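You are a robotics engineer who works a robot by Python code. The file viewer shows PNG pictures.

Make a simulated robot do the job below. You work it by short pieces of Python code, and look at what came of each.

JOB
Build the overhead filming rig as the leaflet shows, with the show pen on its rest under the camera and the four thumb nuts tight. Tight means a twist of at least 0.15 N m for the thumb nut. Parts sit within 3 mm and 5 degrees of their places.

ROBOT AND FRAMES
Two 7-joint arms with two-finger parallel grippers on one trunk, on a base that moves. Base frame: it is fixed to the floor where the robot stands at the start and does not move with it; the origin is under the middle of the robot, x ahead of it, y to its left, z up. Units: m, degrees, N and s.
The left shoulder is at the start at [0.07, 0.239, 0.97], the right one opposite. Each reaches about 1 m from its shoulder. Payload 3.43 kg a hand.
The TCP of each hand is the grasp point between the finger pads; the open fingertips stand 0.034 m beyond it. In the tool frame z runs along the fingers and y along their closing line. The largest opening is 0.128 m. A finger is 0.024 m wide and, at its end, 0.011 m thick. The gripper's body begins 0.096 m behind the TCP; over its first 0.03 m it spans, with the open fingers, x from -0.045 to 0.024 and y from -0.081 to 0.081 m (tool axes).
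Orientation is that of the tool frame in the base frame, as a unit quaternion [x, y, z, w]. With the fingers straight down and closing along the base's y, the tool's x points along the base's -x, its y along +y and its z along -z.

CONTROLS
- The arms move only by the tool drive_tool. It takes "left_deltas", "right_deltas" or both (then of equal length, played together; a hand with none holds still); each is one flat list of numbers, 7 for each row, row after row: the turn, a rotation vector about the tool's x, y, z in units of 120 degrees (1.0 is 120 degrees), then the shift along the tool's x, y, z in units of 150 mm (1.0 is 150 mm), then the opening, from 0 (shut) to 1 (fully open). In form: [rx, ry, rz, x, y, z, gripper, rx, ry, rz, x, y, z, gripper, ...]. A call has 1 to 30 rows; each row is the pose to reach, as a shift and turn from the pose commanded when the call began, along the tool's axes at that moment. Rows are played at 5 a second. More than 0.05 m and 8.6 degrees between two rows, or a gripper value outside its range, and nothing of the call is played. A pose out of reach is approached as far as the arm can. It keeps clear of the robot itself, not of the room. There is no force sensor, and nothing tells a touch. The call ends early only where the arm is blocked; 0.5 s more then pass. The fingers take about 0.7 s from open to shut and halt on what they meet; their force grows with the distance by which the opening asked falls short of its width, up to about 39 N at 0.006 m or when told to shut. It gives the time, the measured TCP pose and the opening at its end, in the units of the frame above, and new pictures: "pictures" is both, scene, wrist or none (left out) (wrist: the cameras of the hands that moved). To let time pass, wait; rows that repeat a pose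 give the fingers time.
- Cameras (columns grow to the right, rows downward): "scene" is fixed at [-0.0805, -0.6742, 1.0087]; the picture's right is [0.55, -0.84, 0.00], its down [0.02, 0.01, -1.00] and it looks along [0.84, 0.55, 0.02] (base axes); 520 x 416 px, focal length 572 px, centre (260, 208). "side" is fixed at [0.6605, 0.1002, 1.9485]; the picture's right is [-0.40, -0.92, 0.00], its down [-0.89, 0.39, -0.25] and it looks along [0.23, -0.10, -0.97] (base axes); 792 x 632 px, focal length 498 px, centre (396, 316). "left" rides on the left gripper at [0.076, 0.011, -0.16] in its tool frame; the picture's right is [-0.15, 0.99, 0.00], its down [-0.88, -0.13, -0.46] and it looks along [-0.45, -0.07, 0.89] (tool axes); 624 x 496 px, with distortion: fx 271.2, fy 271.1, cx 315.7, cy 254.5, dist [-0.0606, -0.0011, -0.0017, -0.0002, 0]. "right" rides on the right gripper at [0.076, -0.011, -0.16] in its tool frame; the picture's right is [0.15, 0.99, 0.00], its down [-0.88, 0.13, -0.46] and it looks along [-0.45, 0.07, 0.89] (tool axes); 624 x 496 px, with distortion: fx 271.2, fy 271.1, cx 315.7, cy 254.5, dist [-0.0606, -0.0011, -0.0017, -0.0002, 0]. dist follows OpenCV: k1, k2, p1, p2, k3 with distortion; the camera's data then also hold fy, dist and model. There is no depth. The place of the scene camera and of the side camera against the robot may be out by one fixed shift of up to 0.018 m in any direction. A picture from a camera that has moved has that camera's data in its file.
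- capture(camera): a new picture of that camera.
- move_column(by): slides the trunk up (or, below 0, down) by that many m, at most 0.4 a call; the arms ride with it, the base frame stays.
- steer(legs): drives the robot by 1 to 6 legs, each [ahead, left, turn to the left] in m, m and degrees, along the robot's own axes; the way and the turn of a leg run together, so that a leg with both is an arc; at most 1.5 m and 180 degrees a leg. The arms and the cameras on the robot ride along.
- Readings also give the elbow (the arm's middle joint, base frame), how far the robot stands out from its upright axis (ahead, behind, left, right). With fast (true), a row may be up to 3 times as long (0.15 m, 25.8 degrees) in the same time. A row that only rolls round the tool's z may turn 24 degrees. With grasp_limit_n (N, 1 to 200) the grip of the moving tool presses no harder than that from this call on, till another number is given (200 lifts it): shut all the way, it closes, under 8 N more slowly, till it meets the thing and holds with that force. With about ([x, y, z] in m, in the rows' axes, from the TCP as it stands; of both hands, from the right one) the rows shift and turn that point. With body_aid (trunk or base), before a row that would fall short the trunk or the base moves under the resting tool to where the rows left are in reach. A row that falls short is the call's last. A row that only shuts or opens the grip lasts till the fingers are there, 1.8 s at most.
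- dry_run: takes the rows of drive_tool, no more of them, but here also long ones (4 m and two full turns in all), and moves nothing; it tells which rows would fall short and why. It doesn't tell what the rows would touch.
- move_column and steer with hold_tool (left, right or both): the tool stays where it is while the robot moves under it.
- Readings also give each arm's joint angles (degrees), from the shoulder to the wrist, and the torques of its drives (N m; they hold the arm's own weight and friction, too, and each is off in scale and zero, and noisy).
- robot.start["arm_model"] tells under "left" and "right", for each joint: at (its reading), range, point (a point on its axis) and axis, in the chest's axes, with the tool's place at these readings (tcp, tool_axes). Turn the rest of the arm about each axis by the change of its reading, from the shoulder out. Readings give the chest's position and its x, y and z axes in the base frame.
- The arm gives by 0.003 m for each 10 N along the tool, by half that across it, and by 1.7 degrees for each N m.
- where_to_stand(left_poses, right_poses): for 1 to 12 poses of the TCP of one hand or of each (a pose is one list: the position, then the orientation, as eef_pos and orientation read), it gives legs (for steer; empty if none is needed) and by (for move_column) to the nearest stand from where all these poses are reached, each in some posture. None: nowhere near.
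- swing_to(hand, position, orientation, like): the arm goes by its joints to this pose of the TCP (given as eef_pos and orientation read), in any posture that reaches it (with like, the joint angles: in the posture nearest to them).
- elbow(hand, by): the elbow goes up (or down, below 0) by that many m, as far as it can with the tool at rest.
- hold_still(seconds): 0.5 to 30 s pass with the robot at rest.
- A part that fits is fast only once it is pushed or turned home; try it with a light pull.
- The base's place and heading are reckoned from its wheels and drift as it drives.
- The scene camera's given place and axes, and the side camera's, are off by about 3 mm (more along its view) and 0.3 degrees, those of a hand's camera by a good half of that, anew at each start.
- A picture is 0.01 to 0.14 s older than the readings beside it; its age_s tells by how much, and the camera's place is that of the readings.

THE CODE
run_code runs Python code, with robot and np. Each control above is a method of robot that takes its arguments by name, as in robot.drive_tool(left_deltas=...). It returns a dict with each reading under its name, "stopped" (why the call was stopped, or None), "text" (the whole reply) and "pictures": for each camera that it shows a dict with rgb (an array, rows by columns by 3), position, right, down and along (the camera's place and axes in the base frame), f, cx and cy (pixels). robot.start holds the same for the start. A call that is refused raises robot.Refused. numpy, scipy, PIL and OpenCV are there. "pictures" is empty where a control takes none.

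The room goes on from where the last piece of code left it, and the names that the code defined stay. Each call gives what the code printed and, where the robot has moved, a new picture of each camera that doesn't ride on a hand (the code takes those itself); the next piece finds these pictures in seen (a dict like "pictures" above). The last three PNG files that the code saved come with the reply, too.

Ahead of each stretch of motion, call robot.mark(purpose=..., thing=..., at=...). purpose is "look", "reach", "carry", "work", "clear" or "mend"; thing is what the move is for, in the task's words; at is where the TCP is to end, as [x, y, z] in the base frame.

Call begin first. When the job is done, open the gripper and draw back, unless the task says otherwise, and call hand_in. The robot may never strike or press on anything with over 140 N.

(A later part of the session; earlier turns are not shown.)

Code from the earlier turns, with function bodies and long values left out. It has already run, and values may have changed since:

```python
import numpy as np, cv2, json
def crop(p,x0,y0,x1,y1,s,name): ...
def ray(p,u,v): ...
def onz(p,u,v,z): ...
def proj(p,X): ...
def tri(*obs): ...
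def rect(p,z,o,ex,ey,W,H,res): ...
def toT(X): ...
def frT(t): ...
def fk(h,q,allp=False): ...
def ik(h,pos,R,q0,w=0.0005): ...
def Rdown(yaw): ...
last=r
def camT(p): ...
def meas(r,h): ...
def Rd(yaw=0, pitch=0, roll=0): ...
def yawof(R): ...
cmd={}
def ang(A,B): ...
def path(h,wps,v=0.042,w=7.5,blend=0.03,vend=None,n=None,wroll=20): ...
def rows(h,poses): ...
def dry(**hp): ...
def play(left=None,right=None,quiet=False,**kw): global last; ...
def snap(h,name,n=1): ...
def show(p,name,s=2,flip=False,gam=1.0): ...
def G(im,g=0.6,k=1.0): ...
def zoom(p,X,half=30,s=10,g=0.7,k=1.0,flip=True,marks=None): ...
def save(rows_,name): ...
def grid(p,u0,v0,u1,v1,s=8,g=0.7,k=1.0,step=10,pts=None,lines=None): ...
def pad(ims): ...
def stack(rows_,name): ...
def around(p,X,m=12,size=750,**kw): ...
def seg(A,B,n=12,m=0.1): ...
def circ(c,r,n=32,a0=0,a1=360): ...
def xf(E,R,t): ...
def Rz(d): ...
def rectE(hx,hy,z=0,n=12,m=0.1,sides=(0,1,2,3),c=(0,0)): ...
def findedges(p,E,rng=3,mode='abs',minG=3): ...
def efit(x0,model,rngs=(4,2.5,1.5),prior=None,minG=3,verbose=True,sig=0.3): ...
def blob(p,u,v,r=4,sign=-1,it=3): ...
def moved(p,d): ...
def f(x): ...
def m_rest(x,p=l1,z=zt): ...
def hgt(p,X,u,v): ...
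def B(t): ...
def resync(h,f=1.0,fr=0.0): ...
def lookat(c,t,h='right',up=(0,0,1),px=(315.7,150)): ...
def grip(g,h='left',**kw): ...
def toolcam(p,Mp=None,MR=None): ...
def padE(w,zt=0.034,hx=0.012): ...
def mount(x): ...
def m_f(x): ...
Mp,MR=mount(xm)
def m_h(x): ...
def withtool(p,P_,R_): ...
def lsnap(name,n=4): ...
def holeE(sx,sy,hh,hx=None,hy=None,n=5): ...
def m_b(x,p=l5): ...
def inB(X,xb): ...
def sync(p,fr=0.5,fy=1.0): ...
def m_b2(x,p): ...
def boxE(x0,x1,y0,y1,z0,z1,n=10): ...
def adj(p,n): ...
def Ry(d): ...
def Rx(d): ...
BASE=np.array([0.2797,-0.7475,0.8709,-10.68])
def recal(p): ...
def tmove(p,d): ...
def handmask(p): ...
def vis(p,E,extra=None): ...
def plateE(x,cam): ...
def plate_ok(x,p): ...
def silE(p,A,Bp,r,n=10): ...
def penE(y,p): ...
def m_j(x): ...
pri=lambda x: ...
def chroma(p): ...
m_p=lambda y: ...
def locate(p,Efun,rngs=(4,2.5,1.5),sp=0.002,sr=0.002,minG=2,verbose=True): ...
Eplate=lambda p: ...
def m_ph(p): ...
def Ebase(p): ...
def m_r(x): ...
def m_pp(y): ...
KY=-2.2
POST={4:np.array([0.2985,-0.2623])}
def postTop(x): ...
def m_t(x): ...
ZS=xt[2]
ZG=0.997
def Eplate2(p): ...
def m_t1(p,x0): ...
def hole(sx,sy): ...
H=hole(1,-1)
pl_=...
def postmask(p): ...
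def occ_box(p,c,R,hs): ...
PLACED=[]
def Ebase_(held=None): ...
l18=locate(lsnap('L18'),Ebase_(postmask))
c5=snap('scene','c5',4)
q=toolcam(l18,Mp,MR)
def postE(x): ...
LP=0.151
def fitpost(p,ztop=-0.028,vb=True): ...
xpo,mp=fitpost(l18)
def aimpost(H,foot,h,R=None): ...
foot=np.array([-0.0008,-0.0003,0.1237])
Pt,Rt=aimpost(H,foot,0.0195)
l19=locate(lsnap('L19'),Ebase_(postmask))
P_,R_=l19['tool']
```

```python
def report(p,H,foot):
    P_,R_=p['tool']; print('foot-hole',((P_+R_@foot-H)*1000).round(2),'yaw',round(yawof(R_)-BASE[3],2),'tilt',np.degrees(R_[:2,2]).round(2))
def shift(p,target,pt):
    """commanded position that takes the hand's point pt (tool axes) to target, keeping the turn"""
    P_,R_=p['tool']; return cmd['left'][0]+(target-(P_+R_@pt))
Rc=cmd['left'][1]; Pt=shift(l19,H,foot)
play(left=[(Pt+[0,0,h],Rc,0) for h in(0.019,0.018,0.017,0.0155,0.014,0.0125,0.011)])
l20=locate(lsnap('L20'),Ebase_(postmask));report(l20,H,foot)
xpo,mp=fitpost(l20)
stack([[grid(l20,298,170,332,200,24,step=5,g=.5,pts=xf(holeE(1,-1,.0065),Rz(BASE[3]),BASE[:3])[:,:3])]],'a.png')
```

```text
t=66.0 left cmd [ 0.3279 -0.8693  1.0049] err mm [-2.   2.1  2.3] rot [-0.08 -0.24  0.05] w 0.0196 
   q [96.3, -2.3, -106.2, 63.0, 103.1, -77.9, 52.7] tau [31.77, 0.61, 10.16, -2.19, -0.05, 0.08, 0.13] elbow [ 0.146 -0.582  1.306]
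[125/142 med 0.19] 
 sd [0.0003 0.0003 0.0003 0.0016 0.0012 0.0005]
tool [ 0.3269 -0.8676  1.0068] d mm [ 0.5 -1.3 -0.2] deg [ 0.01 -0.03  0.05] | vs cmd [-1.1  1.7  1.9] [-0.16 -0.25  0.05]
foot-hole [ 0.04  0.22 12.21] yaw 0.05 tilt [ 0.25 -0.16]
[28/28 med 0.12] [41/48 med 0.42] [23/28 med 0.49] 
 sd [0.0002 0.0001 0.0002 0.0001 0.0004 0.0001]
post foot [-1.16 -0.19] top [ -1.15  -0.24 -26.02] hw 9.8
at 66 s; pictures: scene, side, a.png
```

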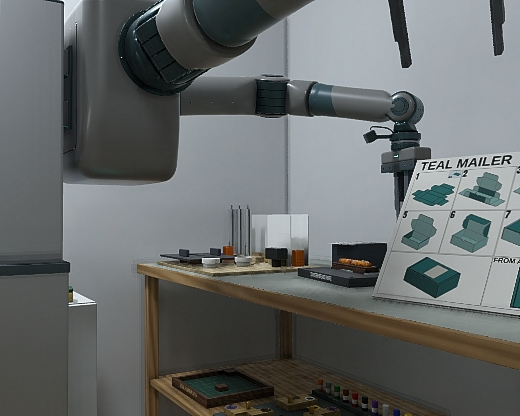

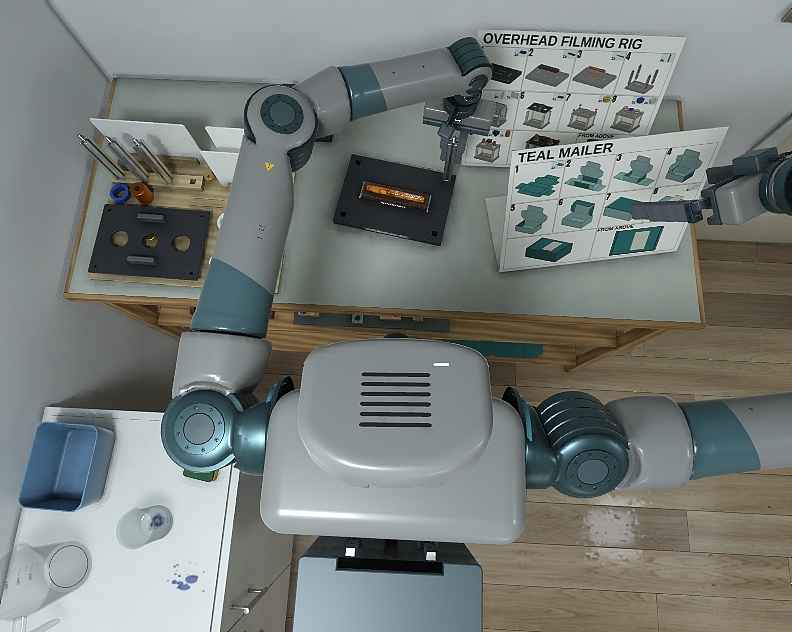

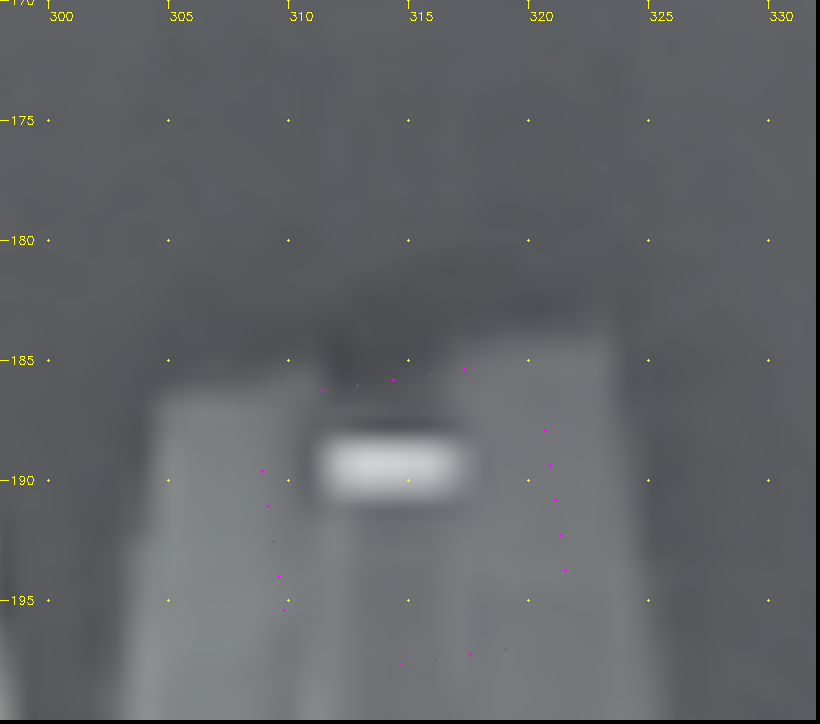

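```python
p0=cmd['left'][0].copy()
play(left=[(p0+[0,0,-h],Rc,0) for h in(0.0015,0.0032,0.005)])
l21=locate(lsnap('L21'),Ebase_(postmask));report(l21,H,foot)
xpo,mp=fitpost(l21)
```

```text
t=67.1 left cmd [ 0.3279 -0.8693  0.9999] err mm [-0.4  2.  -0.1] rot [ 0.1   0.13 -0.1 ] w 0.0196 
   q [95.7, -2.6, -106.3, 62.3, 102.9, -77.9, 52.3] tau [32.52, 0.04, 9.72, -3.12, 0.01, -0.18, 0.07] elbow [ 0.145 -0.581  1.302]
[129/140 med 0.11] 
 sd [0.0002 0.0002 0.0003 0.0015 0.0011 0.0005]
tool [ 0.3275 -0.8681  0.9998] d mm [ 0.9 -0.8  0.2] deg [ 0.11 -0.05  0.11] | vs cmd [-0.5  1.2 -0.1] [0.01 0.01 0.02]
foot-hole [0.09 0.05 5.2 ] yaw 0.02 tilt [-0.01  0.01]
[28/28 med 0.12] [41/48 med 0.37] [20/28 med 0.34] 
 sd [0.0002 0.0001 0.0002 0.0001 0.0004 0.0001]
post foot [-1.15 -0.08] top [ -1.13  -0.28 -26.11] hw 9.82
at 67 s; pictures: scene, side
```

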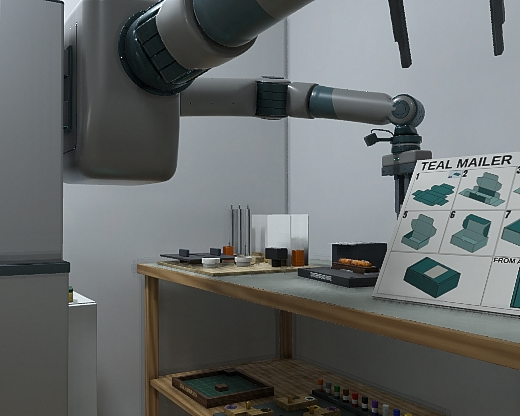

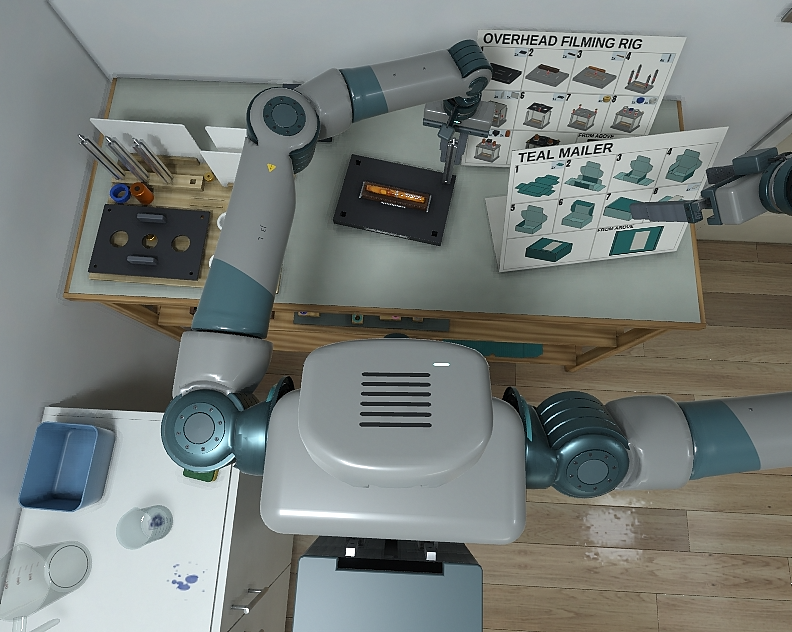

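```python
robot.mark(purpose="work",thing="post",at=B(H+[0,0,0.123]))
p0=cmd['left'][0].copy()
play(left=[(p0+[0,0,-h],Rc,0) for h in(0.0025,0.005,0.008,0.011,0.013)])
l22=locate(lsnap('L22'),Ebase_(postmask),sp=0.003);report(l22,H,foot)
xpo,mp=fitpost(l22)
stack([[grid(l22,290,170,340,290,8,step=10,g=.6),grid(l21,290,170,340,290,8,step=10,g=.6)]],'a.png')
```

```text
t=68.2 left cmd [ 0.3279 -0.8693  0.9869] err mm [-0.5  1.2  7. ] rot [-0.02  0.11  0.16] w 0.0196 
   q [95.0, -2.8, -106.4, 61.8, 102.3, -77.6, 52.3] tau [24.31, -1.26, 5.77, -2.14, 0.02, 0.05, 0.14] elbow [ 0.147 -0.585  1.295]
[121/133 med 0.12] 
 sd [0.0002 0.0002 0.0003 0.0016 0.0012 0.0005]
tool [ 0.3273 -0.8689  0.9933] d mm [ 0.5 -1.1 -0.2] deg [0.13 0.03 0.05] | vs cmd [-0.6  0.4  6.4] [ 0.13 -0.15  0.02]
foot-hole [ 0.3  -0.51 -1.29] yaw 0.02 tilt [0.15 0.13]
[28/28 med 0.10] [42/48 med 0.46] [23/28 med 0.44] 
 sd [0.0002 0.0001 0.0002 0.0001 0.0004 0.0001]
post foot [-1.23 -0.08] top [ -1.17  -0.18 -25.95] hw 9.82
at 68 s; pictures: scene, side, a.png
```

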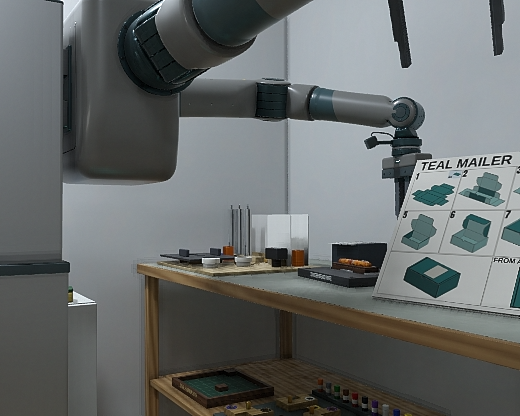

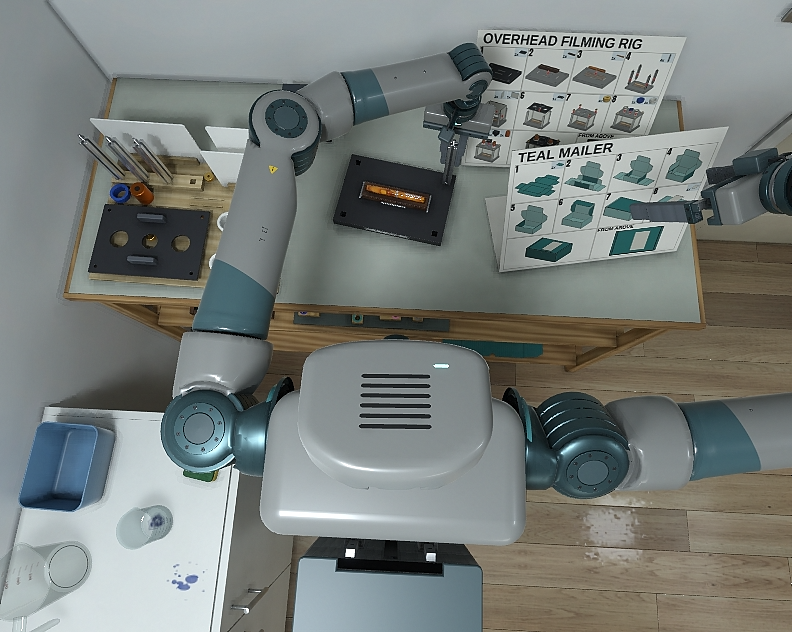

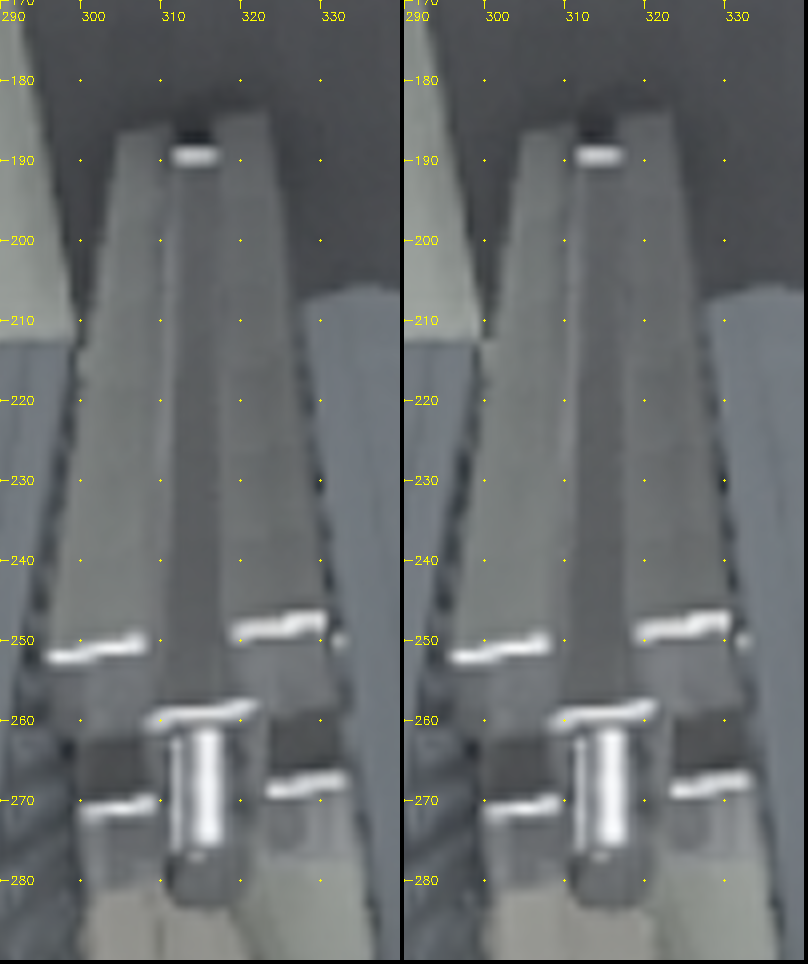

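```python
p0=cmd['left'][0].copy()
play(left=[(p0+[0,0,h],Rc,0) for h in(0.004,0.008,0.0098)])
l23=locate(lsnap('L23'),Ebase_(postmask),sp=0.003);report(l23,H,foot)
xpo,mp=fitpost(l23)
s23=snap('side','s',4);c23=snap('scene','c',4)
stack([[grid(l23,290,170,340,290,8,step=10,g=.6),grid(c23,295,255,385,295,10)]],'a.png')
```

```text
t=69.2 left cmd [ 0.3279 -0.8693  0.9967] err mm [-0.6  1.3 -2.8] rot [0.   0.   0.16] w 0.0196 
   q [95.4, -2.6, -107.2, 62.7, 102.9, -76.9, 52.7] tau [37.02, 0.61, 11.23, -2.0, 0.55, -0.49, 0.11] elbow [ 0.145 -0.588  1.3  ]
[121/132 med 0.11] 
 sd [0.0002 0.0002 0.0003 0.0015 0.0012 0.0005]
tool [ 0.3273 -0.8688  0.9934] d mm [ 0.5 -1.1 -0.1] deg [0.1  0.02 0.07] | vs cmd [-0.6  0.5 -3.4] [ 0.08 -0.18  0.03]
foot-hole [ 0.33 -0.5  -1.22] yaw 0.03 tilt [0.18 0.08]
[28/28 med 0.11] [40/48 med 0.45] [22/28 med 0.37] 
 sd [0.0002 0.0001 0.0002 0.0001 0.0005 0.0001]
post foot [-1.13 -0.13] top [ -1.12  -0.03 -26.28] hw 9.81
at 69 s; pictures: scene, side, a.png
```

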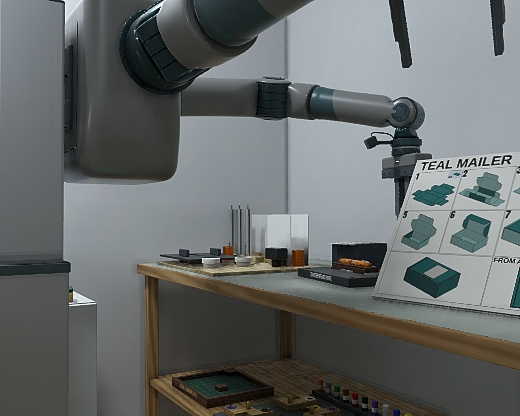

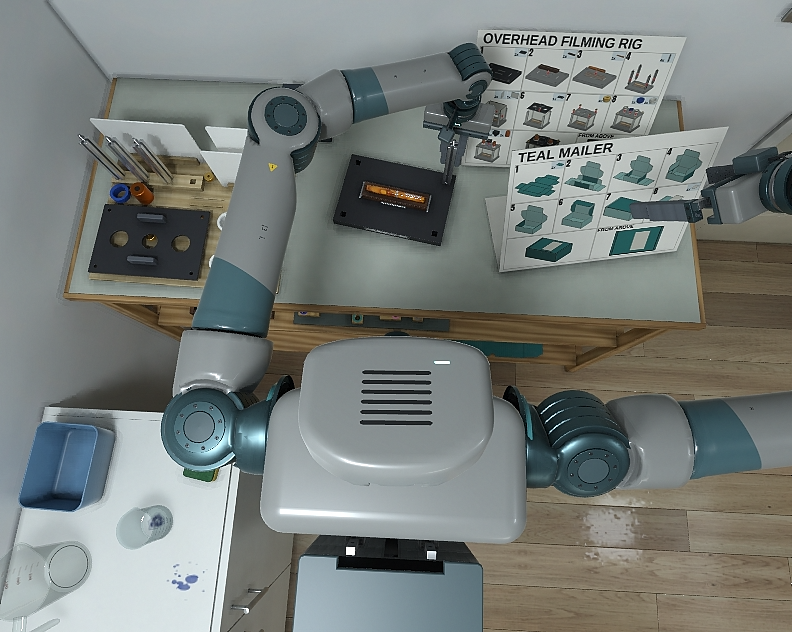

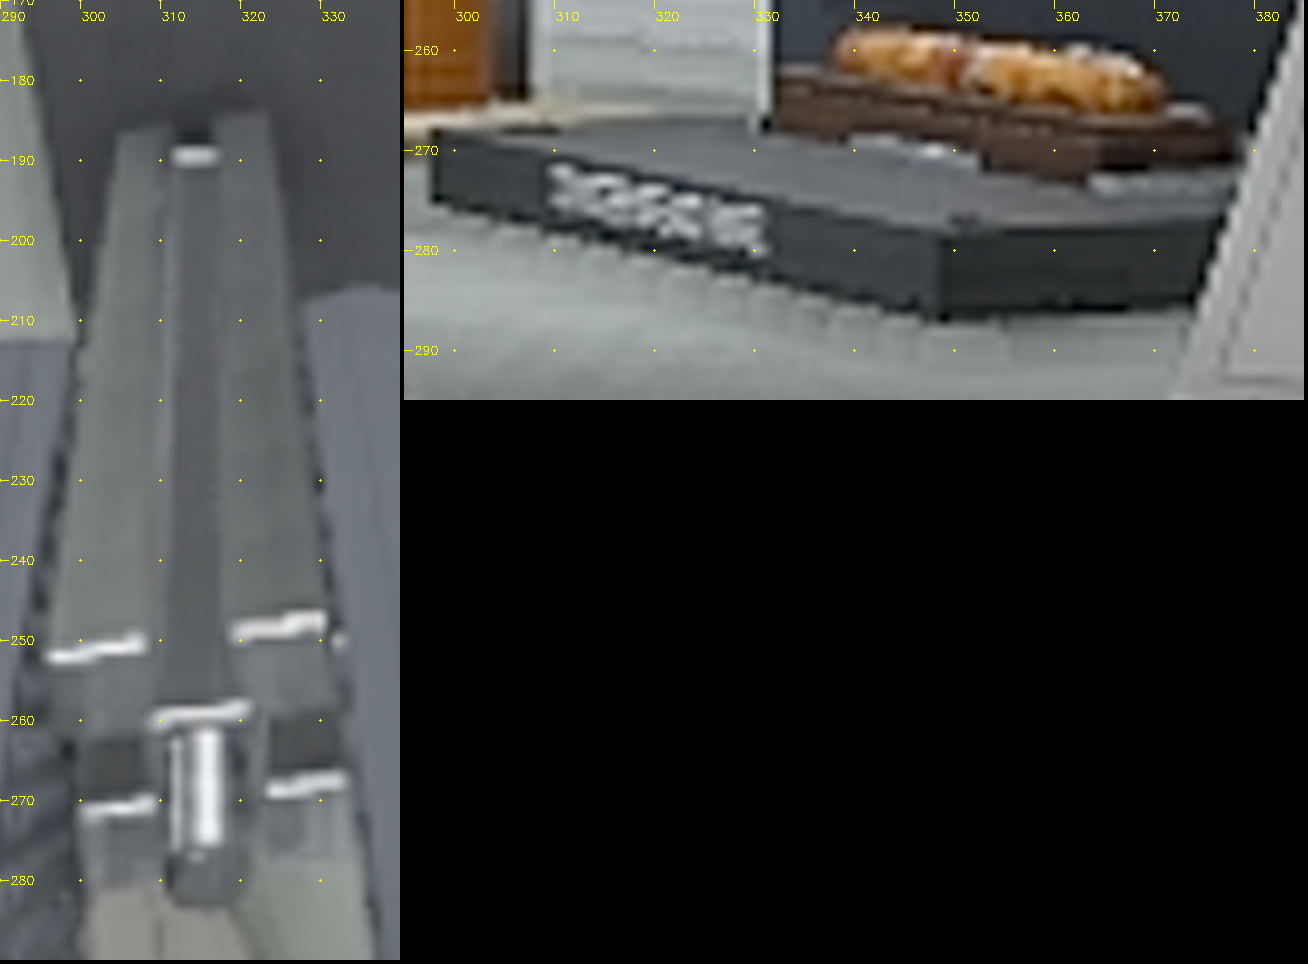

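```python
LP=0.150
def to_post(i,pic):
    sync(pic,0.5,0.7); p0,Rc,_=cmd['left']; 
    robot.mark(purpose="clear",thing="post",at=B((p0[0],p0[1],1.09)))
    cmd['left'][0]=p0=p0+[0,0,0.003]   # the pull is still commanded
    play(left=[(p0,Rc,0.28)],quiet=True)
    robot.mark(purpose="reach",thing="post",at=B(np.r_[POST[i],ZG]))
    pl=path('left',[((p0[0],p0[1],1.105),Rc,0.28),(np.r_[POST[i],1.11],Rd(KY),0.28),(np.r_[POST[i],1.045],Rd(KY),0.28)],blend=0.022)[:-1]
    sv=list(cmd['left']);cmd['left']=list(pl[-1]); pl+=path('left',[(np.r_[POST[i],ZG],Rd(KY),0.27)],v=0.02); cmd['left']=sv
    play(left=pl)
    p=locate(lsnap('P%d'%i),Eplate)
    x=efit([*POST[i],ZS],m_t1(p,POST[i]),rngs=(2.5,1.5),prior=lambda x:[(x[2]-1.0262)/0.0005]);print(x, 'in tool',p['tool'][1].T@(x-p['tool'][0]))
    stack([[grid(p,150,0,500,330,2,step=0,pts=p['E'][:,:3]),grid(p,280,170,360,320,4,pts=postTop([*x,KY])[:,:3])]],'a.png')
    return p,x
PLACED.append((1,-1))
pp3,x3=to_post(3,l23)
```

```text
t=76.3 left cmd [ 0.2994 -0.2046  0.997 ] err mm [-0.5  0.4  0. ] rot [ 0.2   0.16 -0.31] w 0.0354 
   q [99.1, 59.4, -111.3, 70.7, 98.8, -78.9, 7.3] tau [24.3, -6.45, 10.87, -2.13, -0.16, 0.14, 0.13] elbow [-0.036 -0.179  1.294]
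[47/50 med 0.10] 
 sd [0.0002 0.0003 0.0003 0.0015 0.0018 0.0007]
tool [ 0.2985 -0.2031  0.9973] d mm [0.2 1.5 0.2] deg [0.01 0.02 0.01] | vs cmd [-0.8  1.6  0.3] [-0.03 -0.02 -0.26]
[41/44 med 0.37] 
 sd [0.0002 0.0001 0.0004]
[ 0.3001 -0.204   1.0254] in tool [-0.0017 -0.0009 -0.0281]
at 76 s; pictures: scene, side, a.png
```

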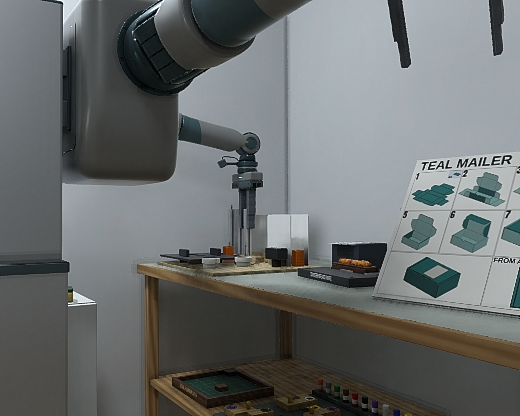

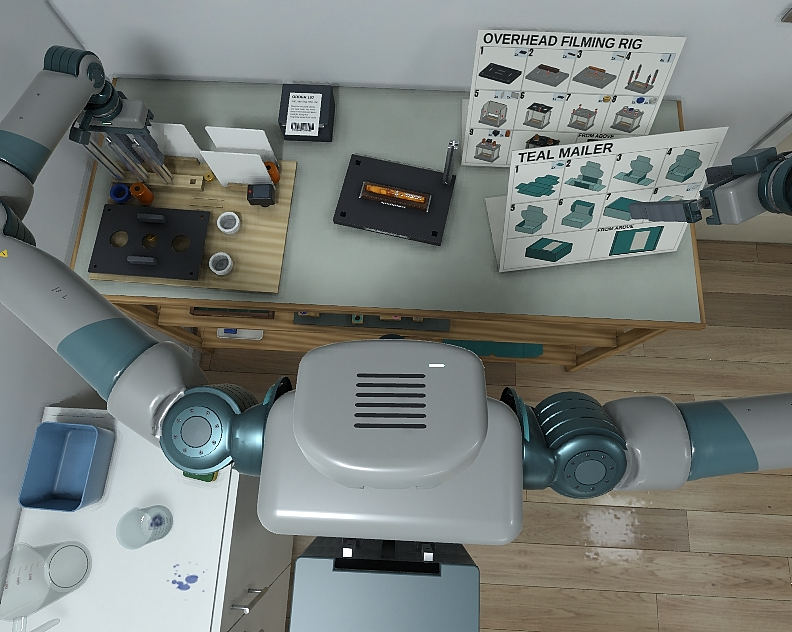

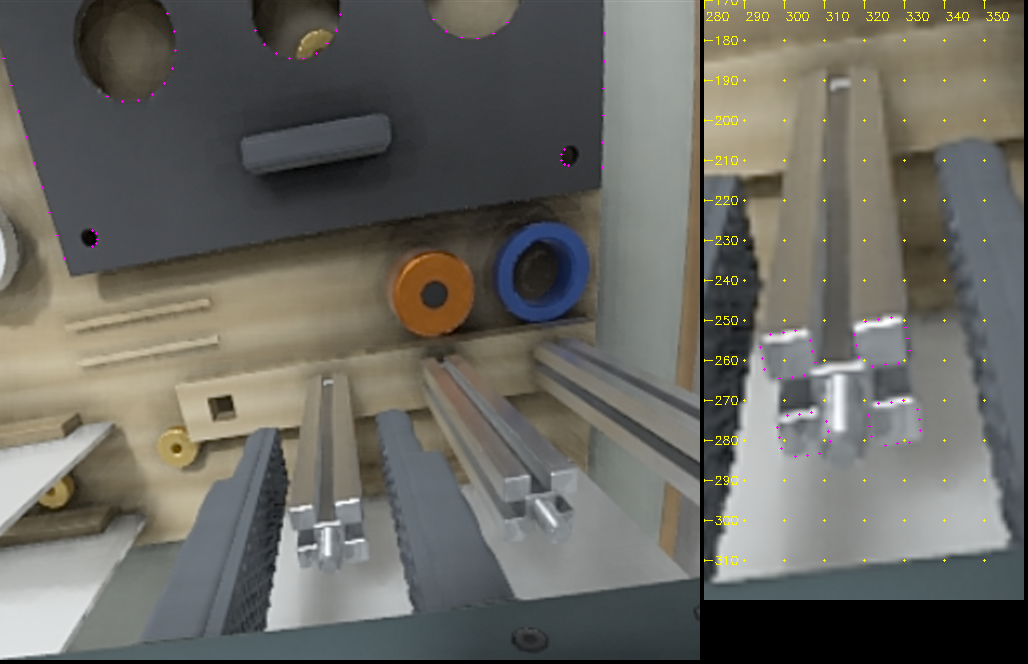

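```python
def slowend(wps,end,v=0.012,**kw):
    pl=path('left',wps,**kw)[:-1]; sv=list(cmd['left']); cmd['left']=list(pl[-1]); pl+=path('left',end,v=v,blend=0.004); cmd['left']=sv; return pl
def chain(*segs):
    sv=list(cmd['left']); out=[]
    for i,(wps,kw) in enumerate(segs):
        pl=path('left',wps,**kw)
        if i<len(segs)-1 and len(pl)>2: pl=pl[:-1]
        out+=pl; cmd['left']=list(pl[-1])
    cmd['left']=sv; return out
def carry_post(p,x,s,via):
    global H,foot
    sync(p,0.5,0.7); Rc=Rd(KY); p0=np.r_[x[:2],cmd['left'][0][2]]
    play(left=[(p0,Rc,cmd['left'][2]),(p0,Rc,0)],quiet=True)
    ztop=p0[2]-1.0258
    H=hole(*s); Rb=Rd(BASE[3]); foot=np.array([-0.0005,-0.0002,ztop+LP])
    robot.mark(purpose="carry",thing="post",at=B(H+[0,0,foot[2]]))
    Pt,_=aimpost(H,foot,0.0)
    pl=chain(([(p0+[0,0,0.035],Rc,0)],dict(v=0.014)),
             ([(p0+[0,0,0.07],Rc,0),((0.24,min(p0[1]-0.05,-0.29),1.085),Rd(-3))]+via+[(Pt+[0,0,0.085],Rb),(Pt+[0,0,0.045],Rb)],dict(blend=0.025)),
             ([(Pt+[0,0,0.023],Rb)],dict(v=0.009)))
    play(left=pl); assert 0.0185<last['left_grip_width']<0.021
    q=locate(lsnap('Q'),Ebase_(postmask)); xpo,mp=fitpost(q,ztop)
    # the foot's x depends on the assumed length; keep the known grip depth
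    foot=np.array([xpo[0]+0.21*(xpo[4]+LP-foot[2]),xpo[1],foot[2]]); print('foot',foot)
    report(q,H,foot)
    stack([[grid(q,150,0,624,330,2,step=0,pts=q['E'][:,:3]),grid(toolcam(q,Mp,MR),290,170,340,290,6,pts=np.vstack([m[1][:,:3] for m in mp]))]],'a.png')
    return q
q3=carry_post(pp3,x3,(-1,-1),[((0.225,-0.52,1.085),Rd(-6))])
```

```text
t=83.9 left cmd [ 0.1901 -0.8423  1.0154] err mm [ 1.8 -1.3  0.9] rot [-0.02  0.11  0.16] w 0.0194 
   q [100.6, 6.4, -105.8, 96.6, 99.0, -74.4, 77.2] tau [30.19, 1.21, 11.53, -2.34, -0.3, 0.17, 0.14] elbow [ 0.141 -0.515  1.342]
[112/115 med 0.12] 
 sd [0.0002 0.0003 0.0004 0.0017 0.0011 0.0006]
tool [ 0.1921 -0.8439  1.0168] d mm [0.5 0.1 1.6] deg [ 0.06 -0.02  0.01] | vs cmd [ 2.  -1.6  1.4] [-0.02 -0.01  0.12]
[28/28 med 0.10] [38/48 med 0.34] [23/28 med 0.38] 
 sd [0.0002 0.0001 0.0002 0.0001 0.0004 0.0001]
post foot [-1.16  0.11] top [ -1.29  -0.05 -27.71] hw 9.86
foot [-0.001   0.0001  0.1215]
foot-hole [ 2.61 -1.43 24.43] yaw 0.12 tilt [ 0.01 -0.02]
at 84 s; pictures: scene, side, a.png
```

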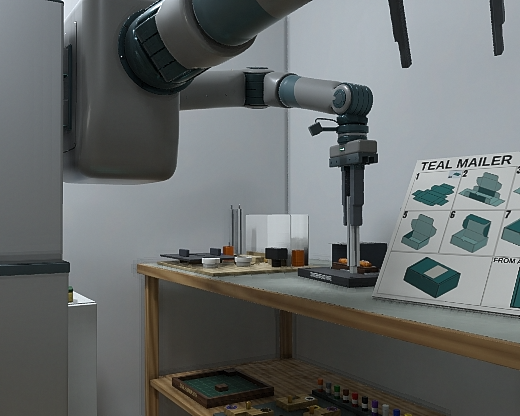

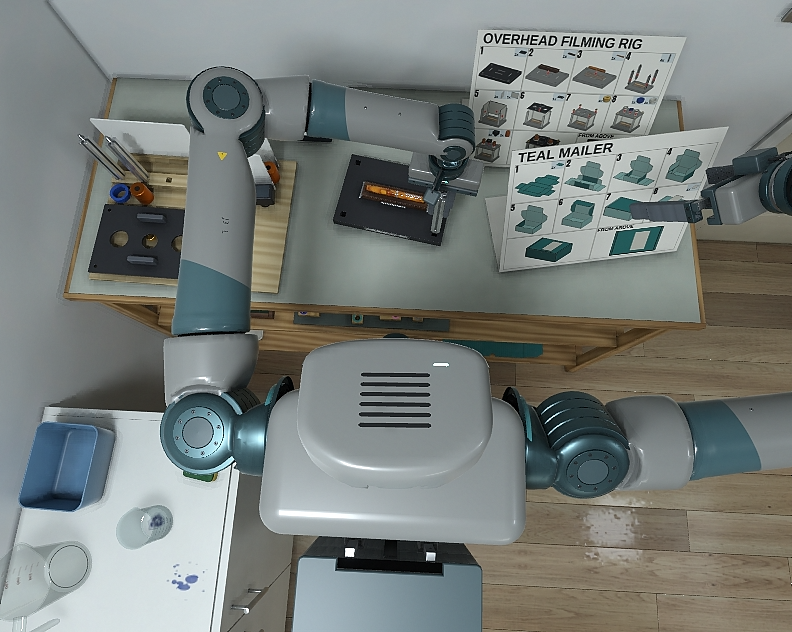

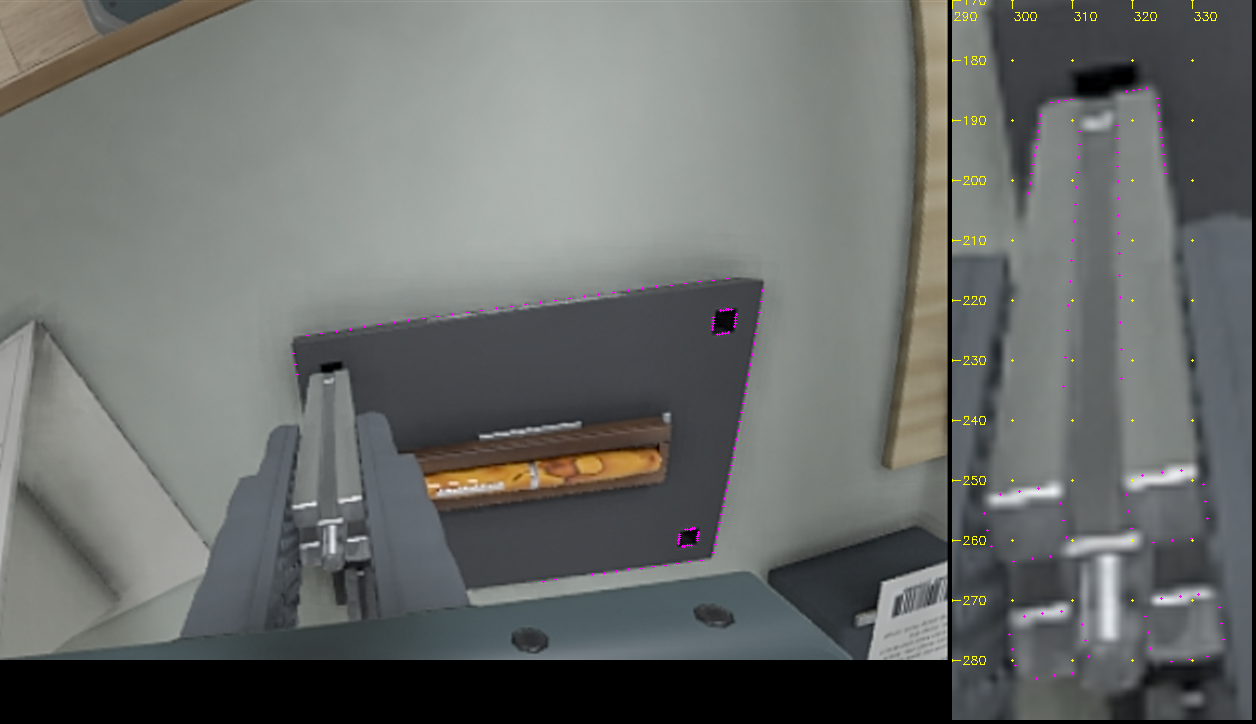

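```python
def foot_err(p):
    P_,R_=p['tool']; return P_+R_@foot-H
def insert_post(q):
    Rc=cmd['left'][1]; Rc=Rz(BASE[3]-yawof(q['tool'][1]))@Rc
    e=foot_err(q); p0=cmd['left'][0].copy(); Pt=p0-e*[0.85,0.85,1]
    play(left=[(Pt+[0,0,h],Rc,0) for h in(e[2]-0.0015,(e[2]+0.0175)/2-0.0005,0.018)],quiet=True)
    q=locate(lsnap('Q',3),Ebase_(postmask),verbose=False);report(q,H,foot); e=foot_err(q)
    if np.hypot(*e[:2])>0.0013: print('still off'); return q,False
    Pt=cmd['left'][0]-e
    play(left=[(Pt+[0,0,h],Rc,0) for h in(0.017,0.016,0.0145,0.013,0.011,0.009,0.007)])
    q=locate(lsnap('Q',3),Ebase_(postmask),verbose=False);report(q,H,foot); e=foot_err(q)
    if e[2]>0.0095: print('not in'); return q,False
    return press_post(q)
def press_post(q):
    e=foot_err(q); Rc=cmd['left'][1]; Pt=cmd['left'][0]-[0,0,e[2]]
    robot.mark(purpose="work",thing="post",at=B(Pt))
    play(left=[(Pt+[0,0,h],Rc,0) for h in(0.004,0.001,-0.002,-0.005,-0.0075)])
    q=locate(lsnap('Q',3),Ebase_(postmask),sp=0.003,verbose=False);report(q,H,foot); z1=foot_err(q)[2]
    if abs(z1)>0.0015: print('not home'); return q,False
    p0=cmd['left'][0].copy(); over=z1+0.0075
    play(left=[(p0+[0,0,h],Rc,0) for h in(0.004,over+0.001,over+0.003)])
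    q=locate(lsnap('Q',3),Ebase_(postmask),sp=0.003,verbose=False);report(q,H,foot); z2=foot_err(q)[2]
    print('rise under pull mm',round((z2-z1)*1000,2)); return q,abs(z2-z1)<0.0008
q,ok=insert_post(q3);print(ok)
stack([[grid(q,290,170,340,290,6,step=10,g=.6)]],'a.png')
```

```text
tool [ 0.1899 -0.8426  1.0101] d mm [ 0.7 -1.4  0.3] deg [ 0.03 -0.03 -0.04] | vs cmd [ 2.  -1.5  1.2] [ 0.04 -0.07  0.27]
foot-hole [ 0.47  0.01 17.78] yaw 0.14 tilt [0.07 0.04]
t=86.4 left cmd [ 0.1874 -0.8411  0.9982] err mm [ 1.9 -0.7  2. ] rot [-0.02  0.11  0.28] w 0.0194 
   q [99.7, 6.3, -107.3, 97.1, 97.8, -72.8, 77.9] tau [30.03, 0.08, 11.15, -2.47, -0.19, 0.27, 0.13] elbow [ 0.145 -0.517  1.33 ]
tool [ 0.1895 -0.8426  0.9998] d mm [ 0.5 -0.2  0.5] deg [ 0.07 -0.05 -0.  ] | vs cmd [ 2.1 -1.5  1.7] [ 0.12 -0.05  0.29]
foot-hole [0.04 0.16 7.49] yaw 0.17 tilt [0.05 0.12]
t=87.6 left cmd [ 0.1874 -0.8411  0.9832] err mm [ 2.6 -1.4  8.1] rot [0.   0.   0.28] w 0.0194 
   q [98.8, 6.2, -107.6, 96.7, 97.0, -72.5, 77.8] tau [19.29, -2.11, 3.56, -1.21, -0.1, 0.07, 0.1] elbow [ 0.145 -0.517  1.33 ]
tool [ 0.1895 -0.8427  0.9925] d mm [ 0.1 -0.8  1.1] deg [ 0.07 -0.02  0.08] | vs cmd [ 2.1 -1.6  9.3] [ 0.03 -0.17  0.37]
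foot-hole [ 0.36 -0.08  0.16] yaw 0.25 tilt [0.17 0.03]
t=88.3 left cmd [ 0.1874 -0.8411  0.9938] err mm [ 2.7 -1.3 -2.5] rot [0.   0.   0.28] w 0.0194 
   q [98.9, 6.3, -107.4, 97.1, 97.0, -72.6, 78.0] tau [30.69, 2.57, 11.11, -2.13, -0.03, -0.37, 0.14] elbow [ 0.144 -0.514  1.327]
tool [ 0.1897 -0.8426  0.9927] d mm [ 0.2 -0.7  1.2] deg [0.06 0.01 0.06] | vs cmd [ 2.3 -1.5 -1.2] [-0.   -0.07  0.33]
foot-hole [ 0.34 -0.04  0.3 ] yaw 0.21 tilt [ 0.07 -0.  ]
rise under pull mm 0.15
True
at 88 s; pictures: scene, side, a.png
```

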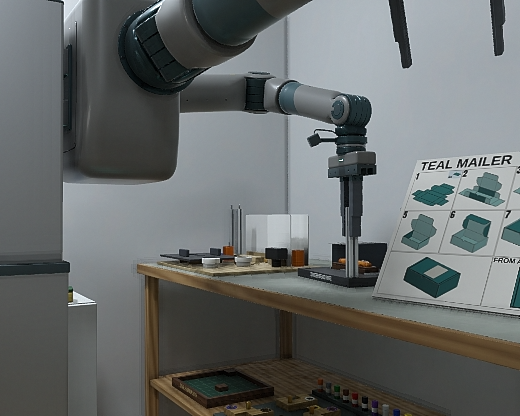

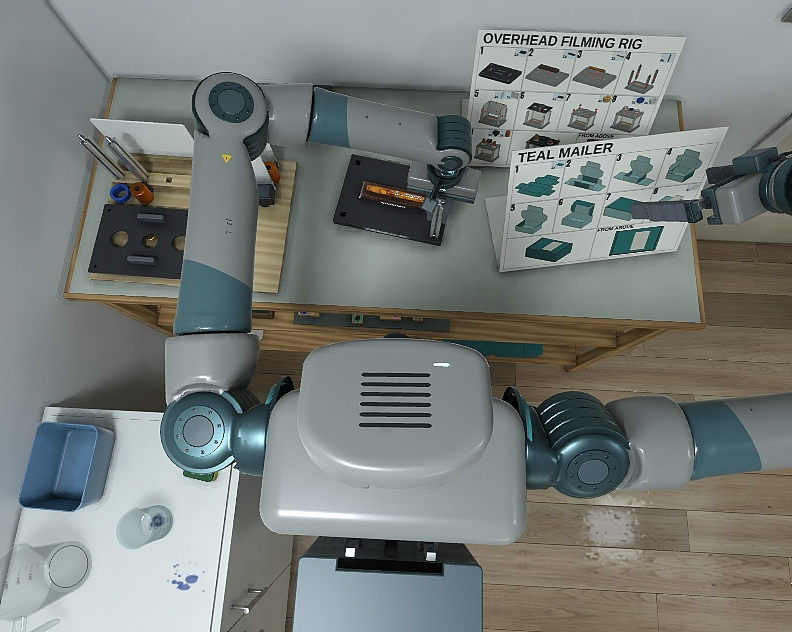

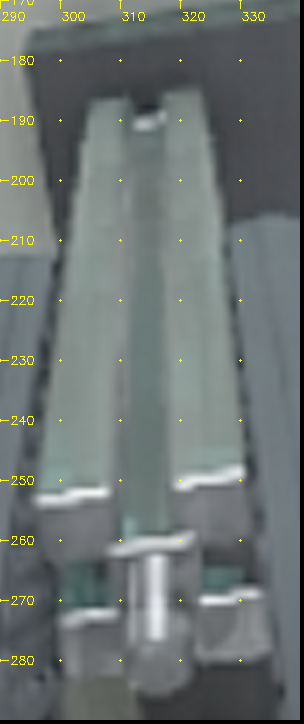

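```python
PLACED.append((-1,-1))
pp2,x2=to_post(2,q)
```

```text
t=95.6 left cmd [ 0.3016 -0.1471  0.997 ] err mm [-0.4  0.2 -2.7] rot [-0.16  0.2  -0.2 ] w 0.0356 
   q [96.6, 59.1, -109.5, 60.0, 100.2, -79.8, -2.8] tau [25.63, -3.95, 9.56, -2.93, -0.15, 0.23, 0.18] elbow [-0.035 -0.183  1.286]
[53/54 med 0.11] 
 sd [0.0002 0.0003 0.0003 0.0015 0.0017 0.0007]
tool [ 0.3017 -0.1477  0.994 ] d mm [ 0.8 -0.3  0.1] deg [-0.01  0.04  0.05] | vs cmd [ 0.1 -0.7 -3. ] [-0.19  0.15 -0.21]
[43/46 med 0.33] 
 sd [0.0002 0.0001 0.0004]
[ 0.3023 -0.1463  1.0255] in tool [-0.0005  0.0014 -0.0315]
at 96 s; pictures: scene, side, a.png
```

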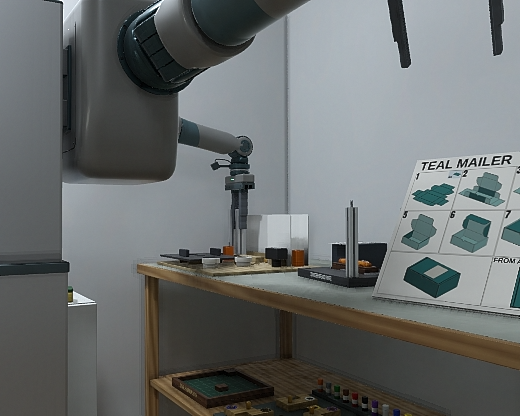

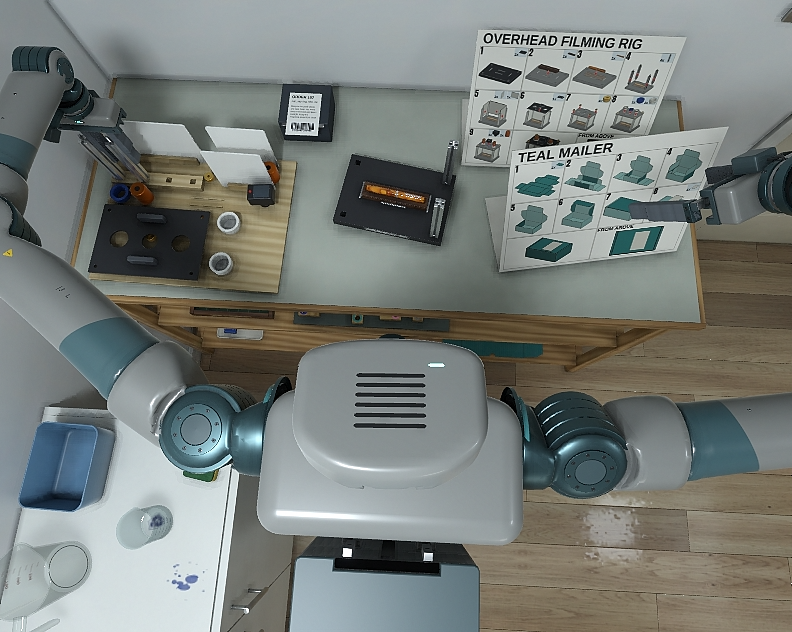

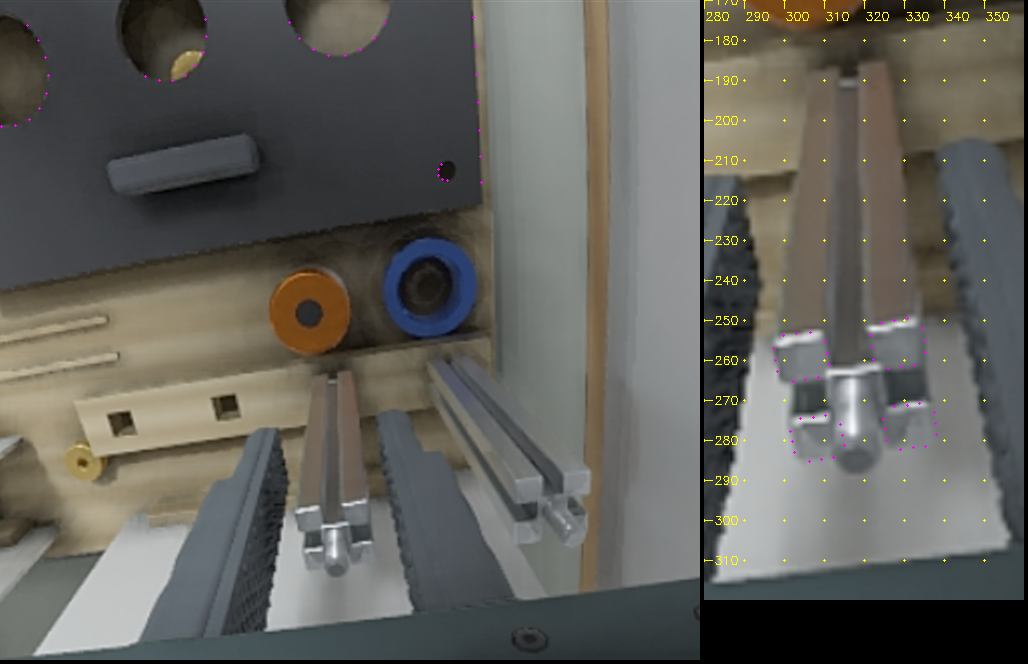

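```python
q2=carry_post(pp2,x2,(1,1),[((0.24,-0.50,1.085),Rd(-6))])
if np.hypot(*foot_err(q2)[:2])<0.005:
    q,ok=insert_post(q2);print(ok)
    stack([[grid(q,290,170,340,290,6,step=10,g=.6)]],'b.png')
```

```text
t=102.4 left cmd [ 0.3684 -0.6521  1.0121] err mm [1.4 1.  1.4] rot [ 0.31  0.27 -0.1 ] w 0.0198 
   q [96.6, 20.2, -105.5, 72.3, 100.0, -79.6, 39.8] tau [33.16, -1.14, 11.59, -1.79, -0.17, 0.11, 0.1] elbow [ 0.133 -0.415  1.308]
[102/119 med 0.14] 
 sd [0.0003 0.0003 0.0004 0.0017 0.0016 0.0006]
tool [ 0.3705 -0.6516  1.013 ] d mm [ 0.9 -0.2  0.3] deg [-0.05  0.11 -0.  ] | vs cmd [2.1 0.5 0.9] [ 0.21  0.21 -0.04]
[28/28 med 0.19] [40/48 med 0.34] [26/28 med 0.26] 
 sd [0.0002 0.0001 0.0002 0.0001 0.0004 0.0001]
post foot [-0.8   0.21] top [ -0.95  -0.39 -30.5 ] hw 9.95
foot [-0.0005  0.0002  0.1182]
foot-hole [ 1.76  1.3  23.94] yaw -0.04 tilt [-0.21  0.21]
tool [ 0.3694 -0.6514  1.0072] d mm [1.  0.2 0.1] deg [-0.04  0.09 -0.04] | vs cmd [2.5 1.8 1. ] [ 0.17  0.33 -0.06]
foot-hole [ 0.42  1.39 18.09] yaw -0.02 tilt [-0.33  0.17]
still off
False
at 103 s; pictures: scene, side, a.png, b.png
```

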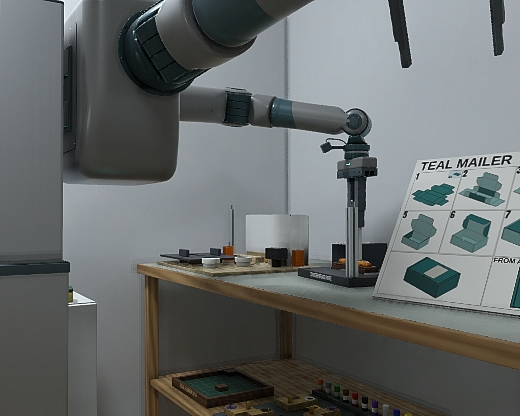

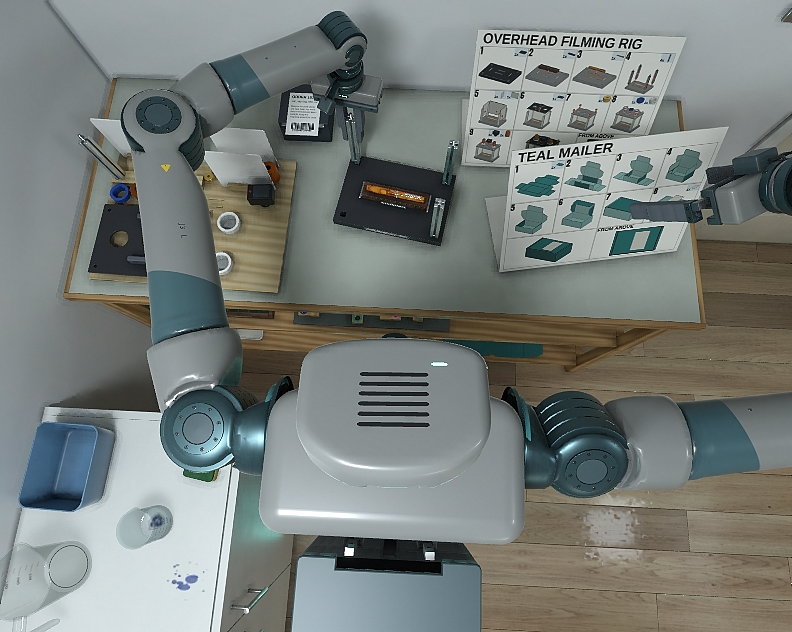

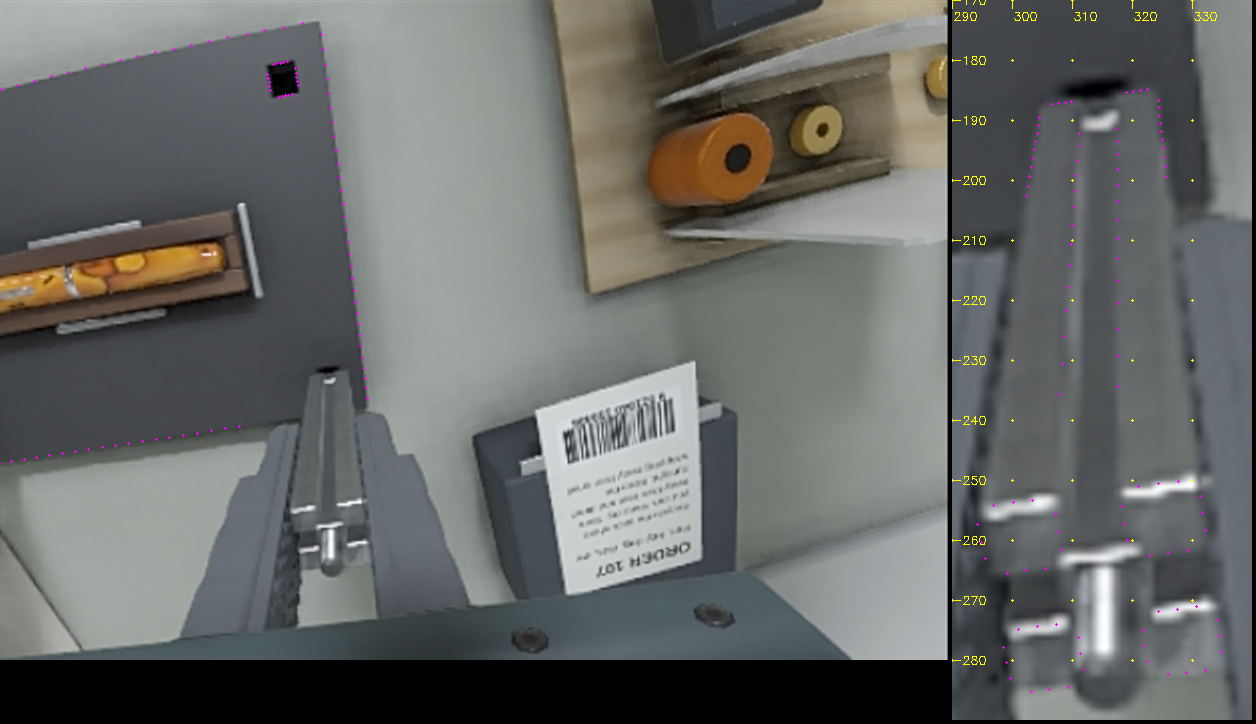

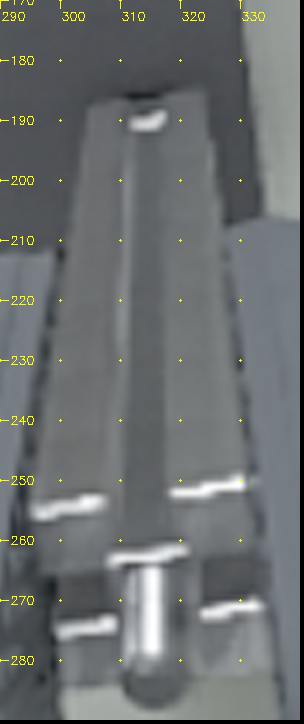

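```python
def feed_post(q):
    Rc=cmd['left'][1]; e=foot_err(q); Pt=cmd['left'][0]-e
    play(left=[(Pt+[0,0,h],Rc,0) for h in(0.0175,0.0165,0.015,0.013,0.011,0.009,0.007)])
    q=locate(lsnap('Q',3),Ebase_(postmask),verbose=False);report(q,H,foot); e=foot_err(q)
    if e[2]>0.0095: print('not in'); return q,False
    return press_post(q)
q,ok=feed_post(q);print(ok)
stack([[grid(q,290,170,340,290,6,step=10,g=.6)]],'b.png')
```

```text
t=105.2 left cmd [ 0.3665 -0.6546  0.9951] err mm [0.8 0.2 1. ] rot [0.23 0.03 0.  ] w 0.0198 
   q [95.6, 20.1, -106.6, 73.0, 99.2, -77.7, 40.6] tau [32.95, -1.37, 10.75, -1.8, 0.16, 0.03, 0.09] elbow [ 0.132 -0.416  1.304]
tool [ 0.3681 -0.6532  0.9958] d mm [1.1 0.5 0.3] deg [0.   0.07 0.01] | vs cmd [1.6 1.3 0.7] [ 0.22  0.01 -0.09]
foot-hole [-0.24 -0.3   6.66] yaw -0.05 tilt [-0.01  0.22]
t=106.4 left cmd [ 0.3665 -0.6546  0.9809] err mm [1.3 1.9 8.5] rot [0.11 0.02 0.11] w 0.0198 
   q [94.7, 20.1, -106.4, 72.2, 98.8, -77.3, 40.2] tau [21.73, -5.39, 5.76, 0.19, 0.8, 0.28, 0.12] elbow [ 0.132 -0.416  1.296]
tool [ 0.3686 -0.6526  0.9897] d mm [ 1.6 -0.2  0.9] deg [-0.07  0.08 -0.06] | vs cmd [2.1 1.9 8.8] [ 0.07 -0.03 -0.05]
foot-hole [ 0.35 -0.    0.64] yaw -0.0 tilt [0.03 0.07]
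t=107.2 left cmd [ 0.3665 -0.6546  0.9921] err mm [ 1.4  1.8 -2.7] rot [0.11 0.02 0.11] w 0.0198 
   q [94.9, 20.3, -106.2, 72.9, 98.6, -77.4, 40.7] tau [34.97, -3.49, 13.06, -0.54, 0.63, 0.14, 0.04] elbow [ 0.132 -0.416  1.298]
tool [ 0.3687 -0.6527  0.9898] d mm [ 1.6 -0.1  0.9] deg [-0.11  0.1  -0.05] | vs cmd [ 2.2  1.9 -2.3] [ 0.06  0.01 -0.05]
foot-hole [ 0.35 -0.06  0.65] yaw -0.0 tilt [-0.01  0.06]
rise under pull mm 0.01
True
at 107 s; pictures: scene, side, b.png
```

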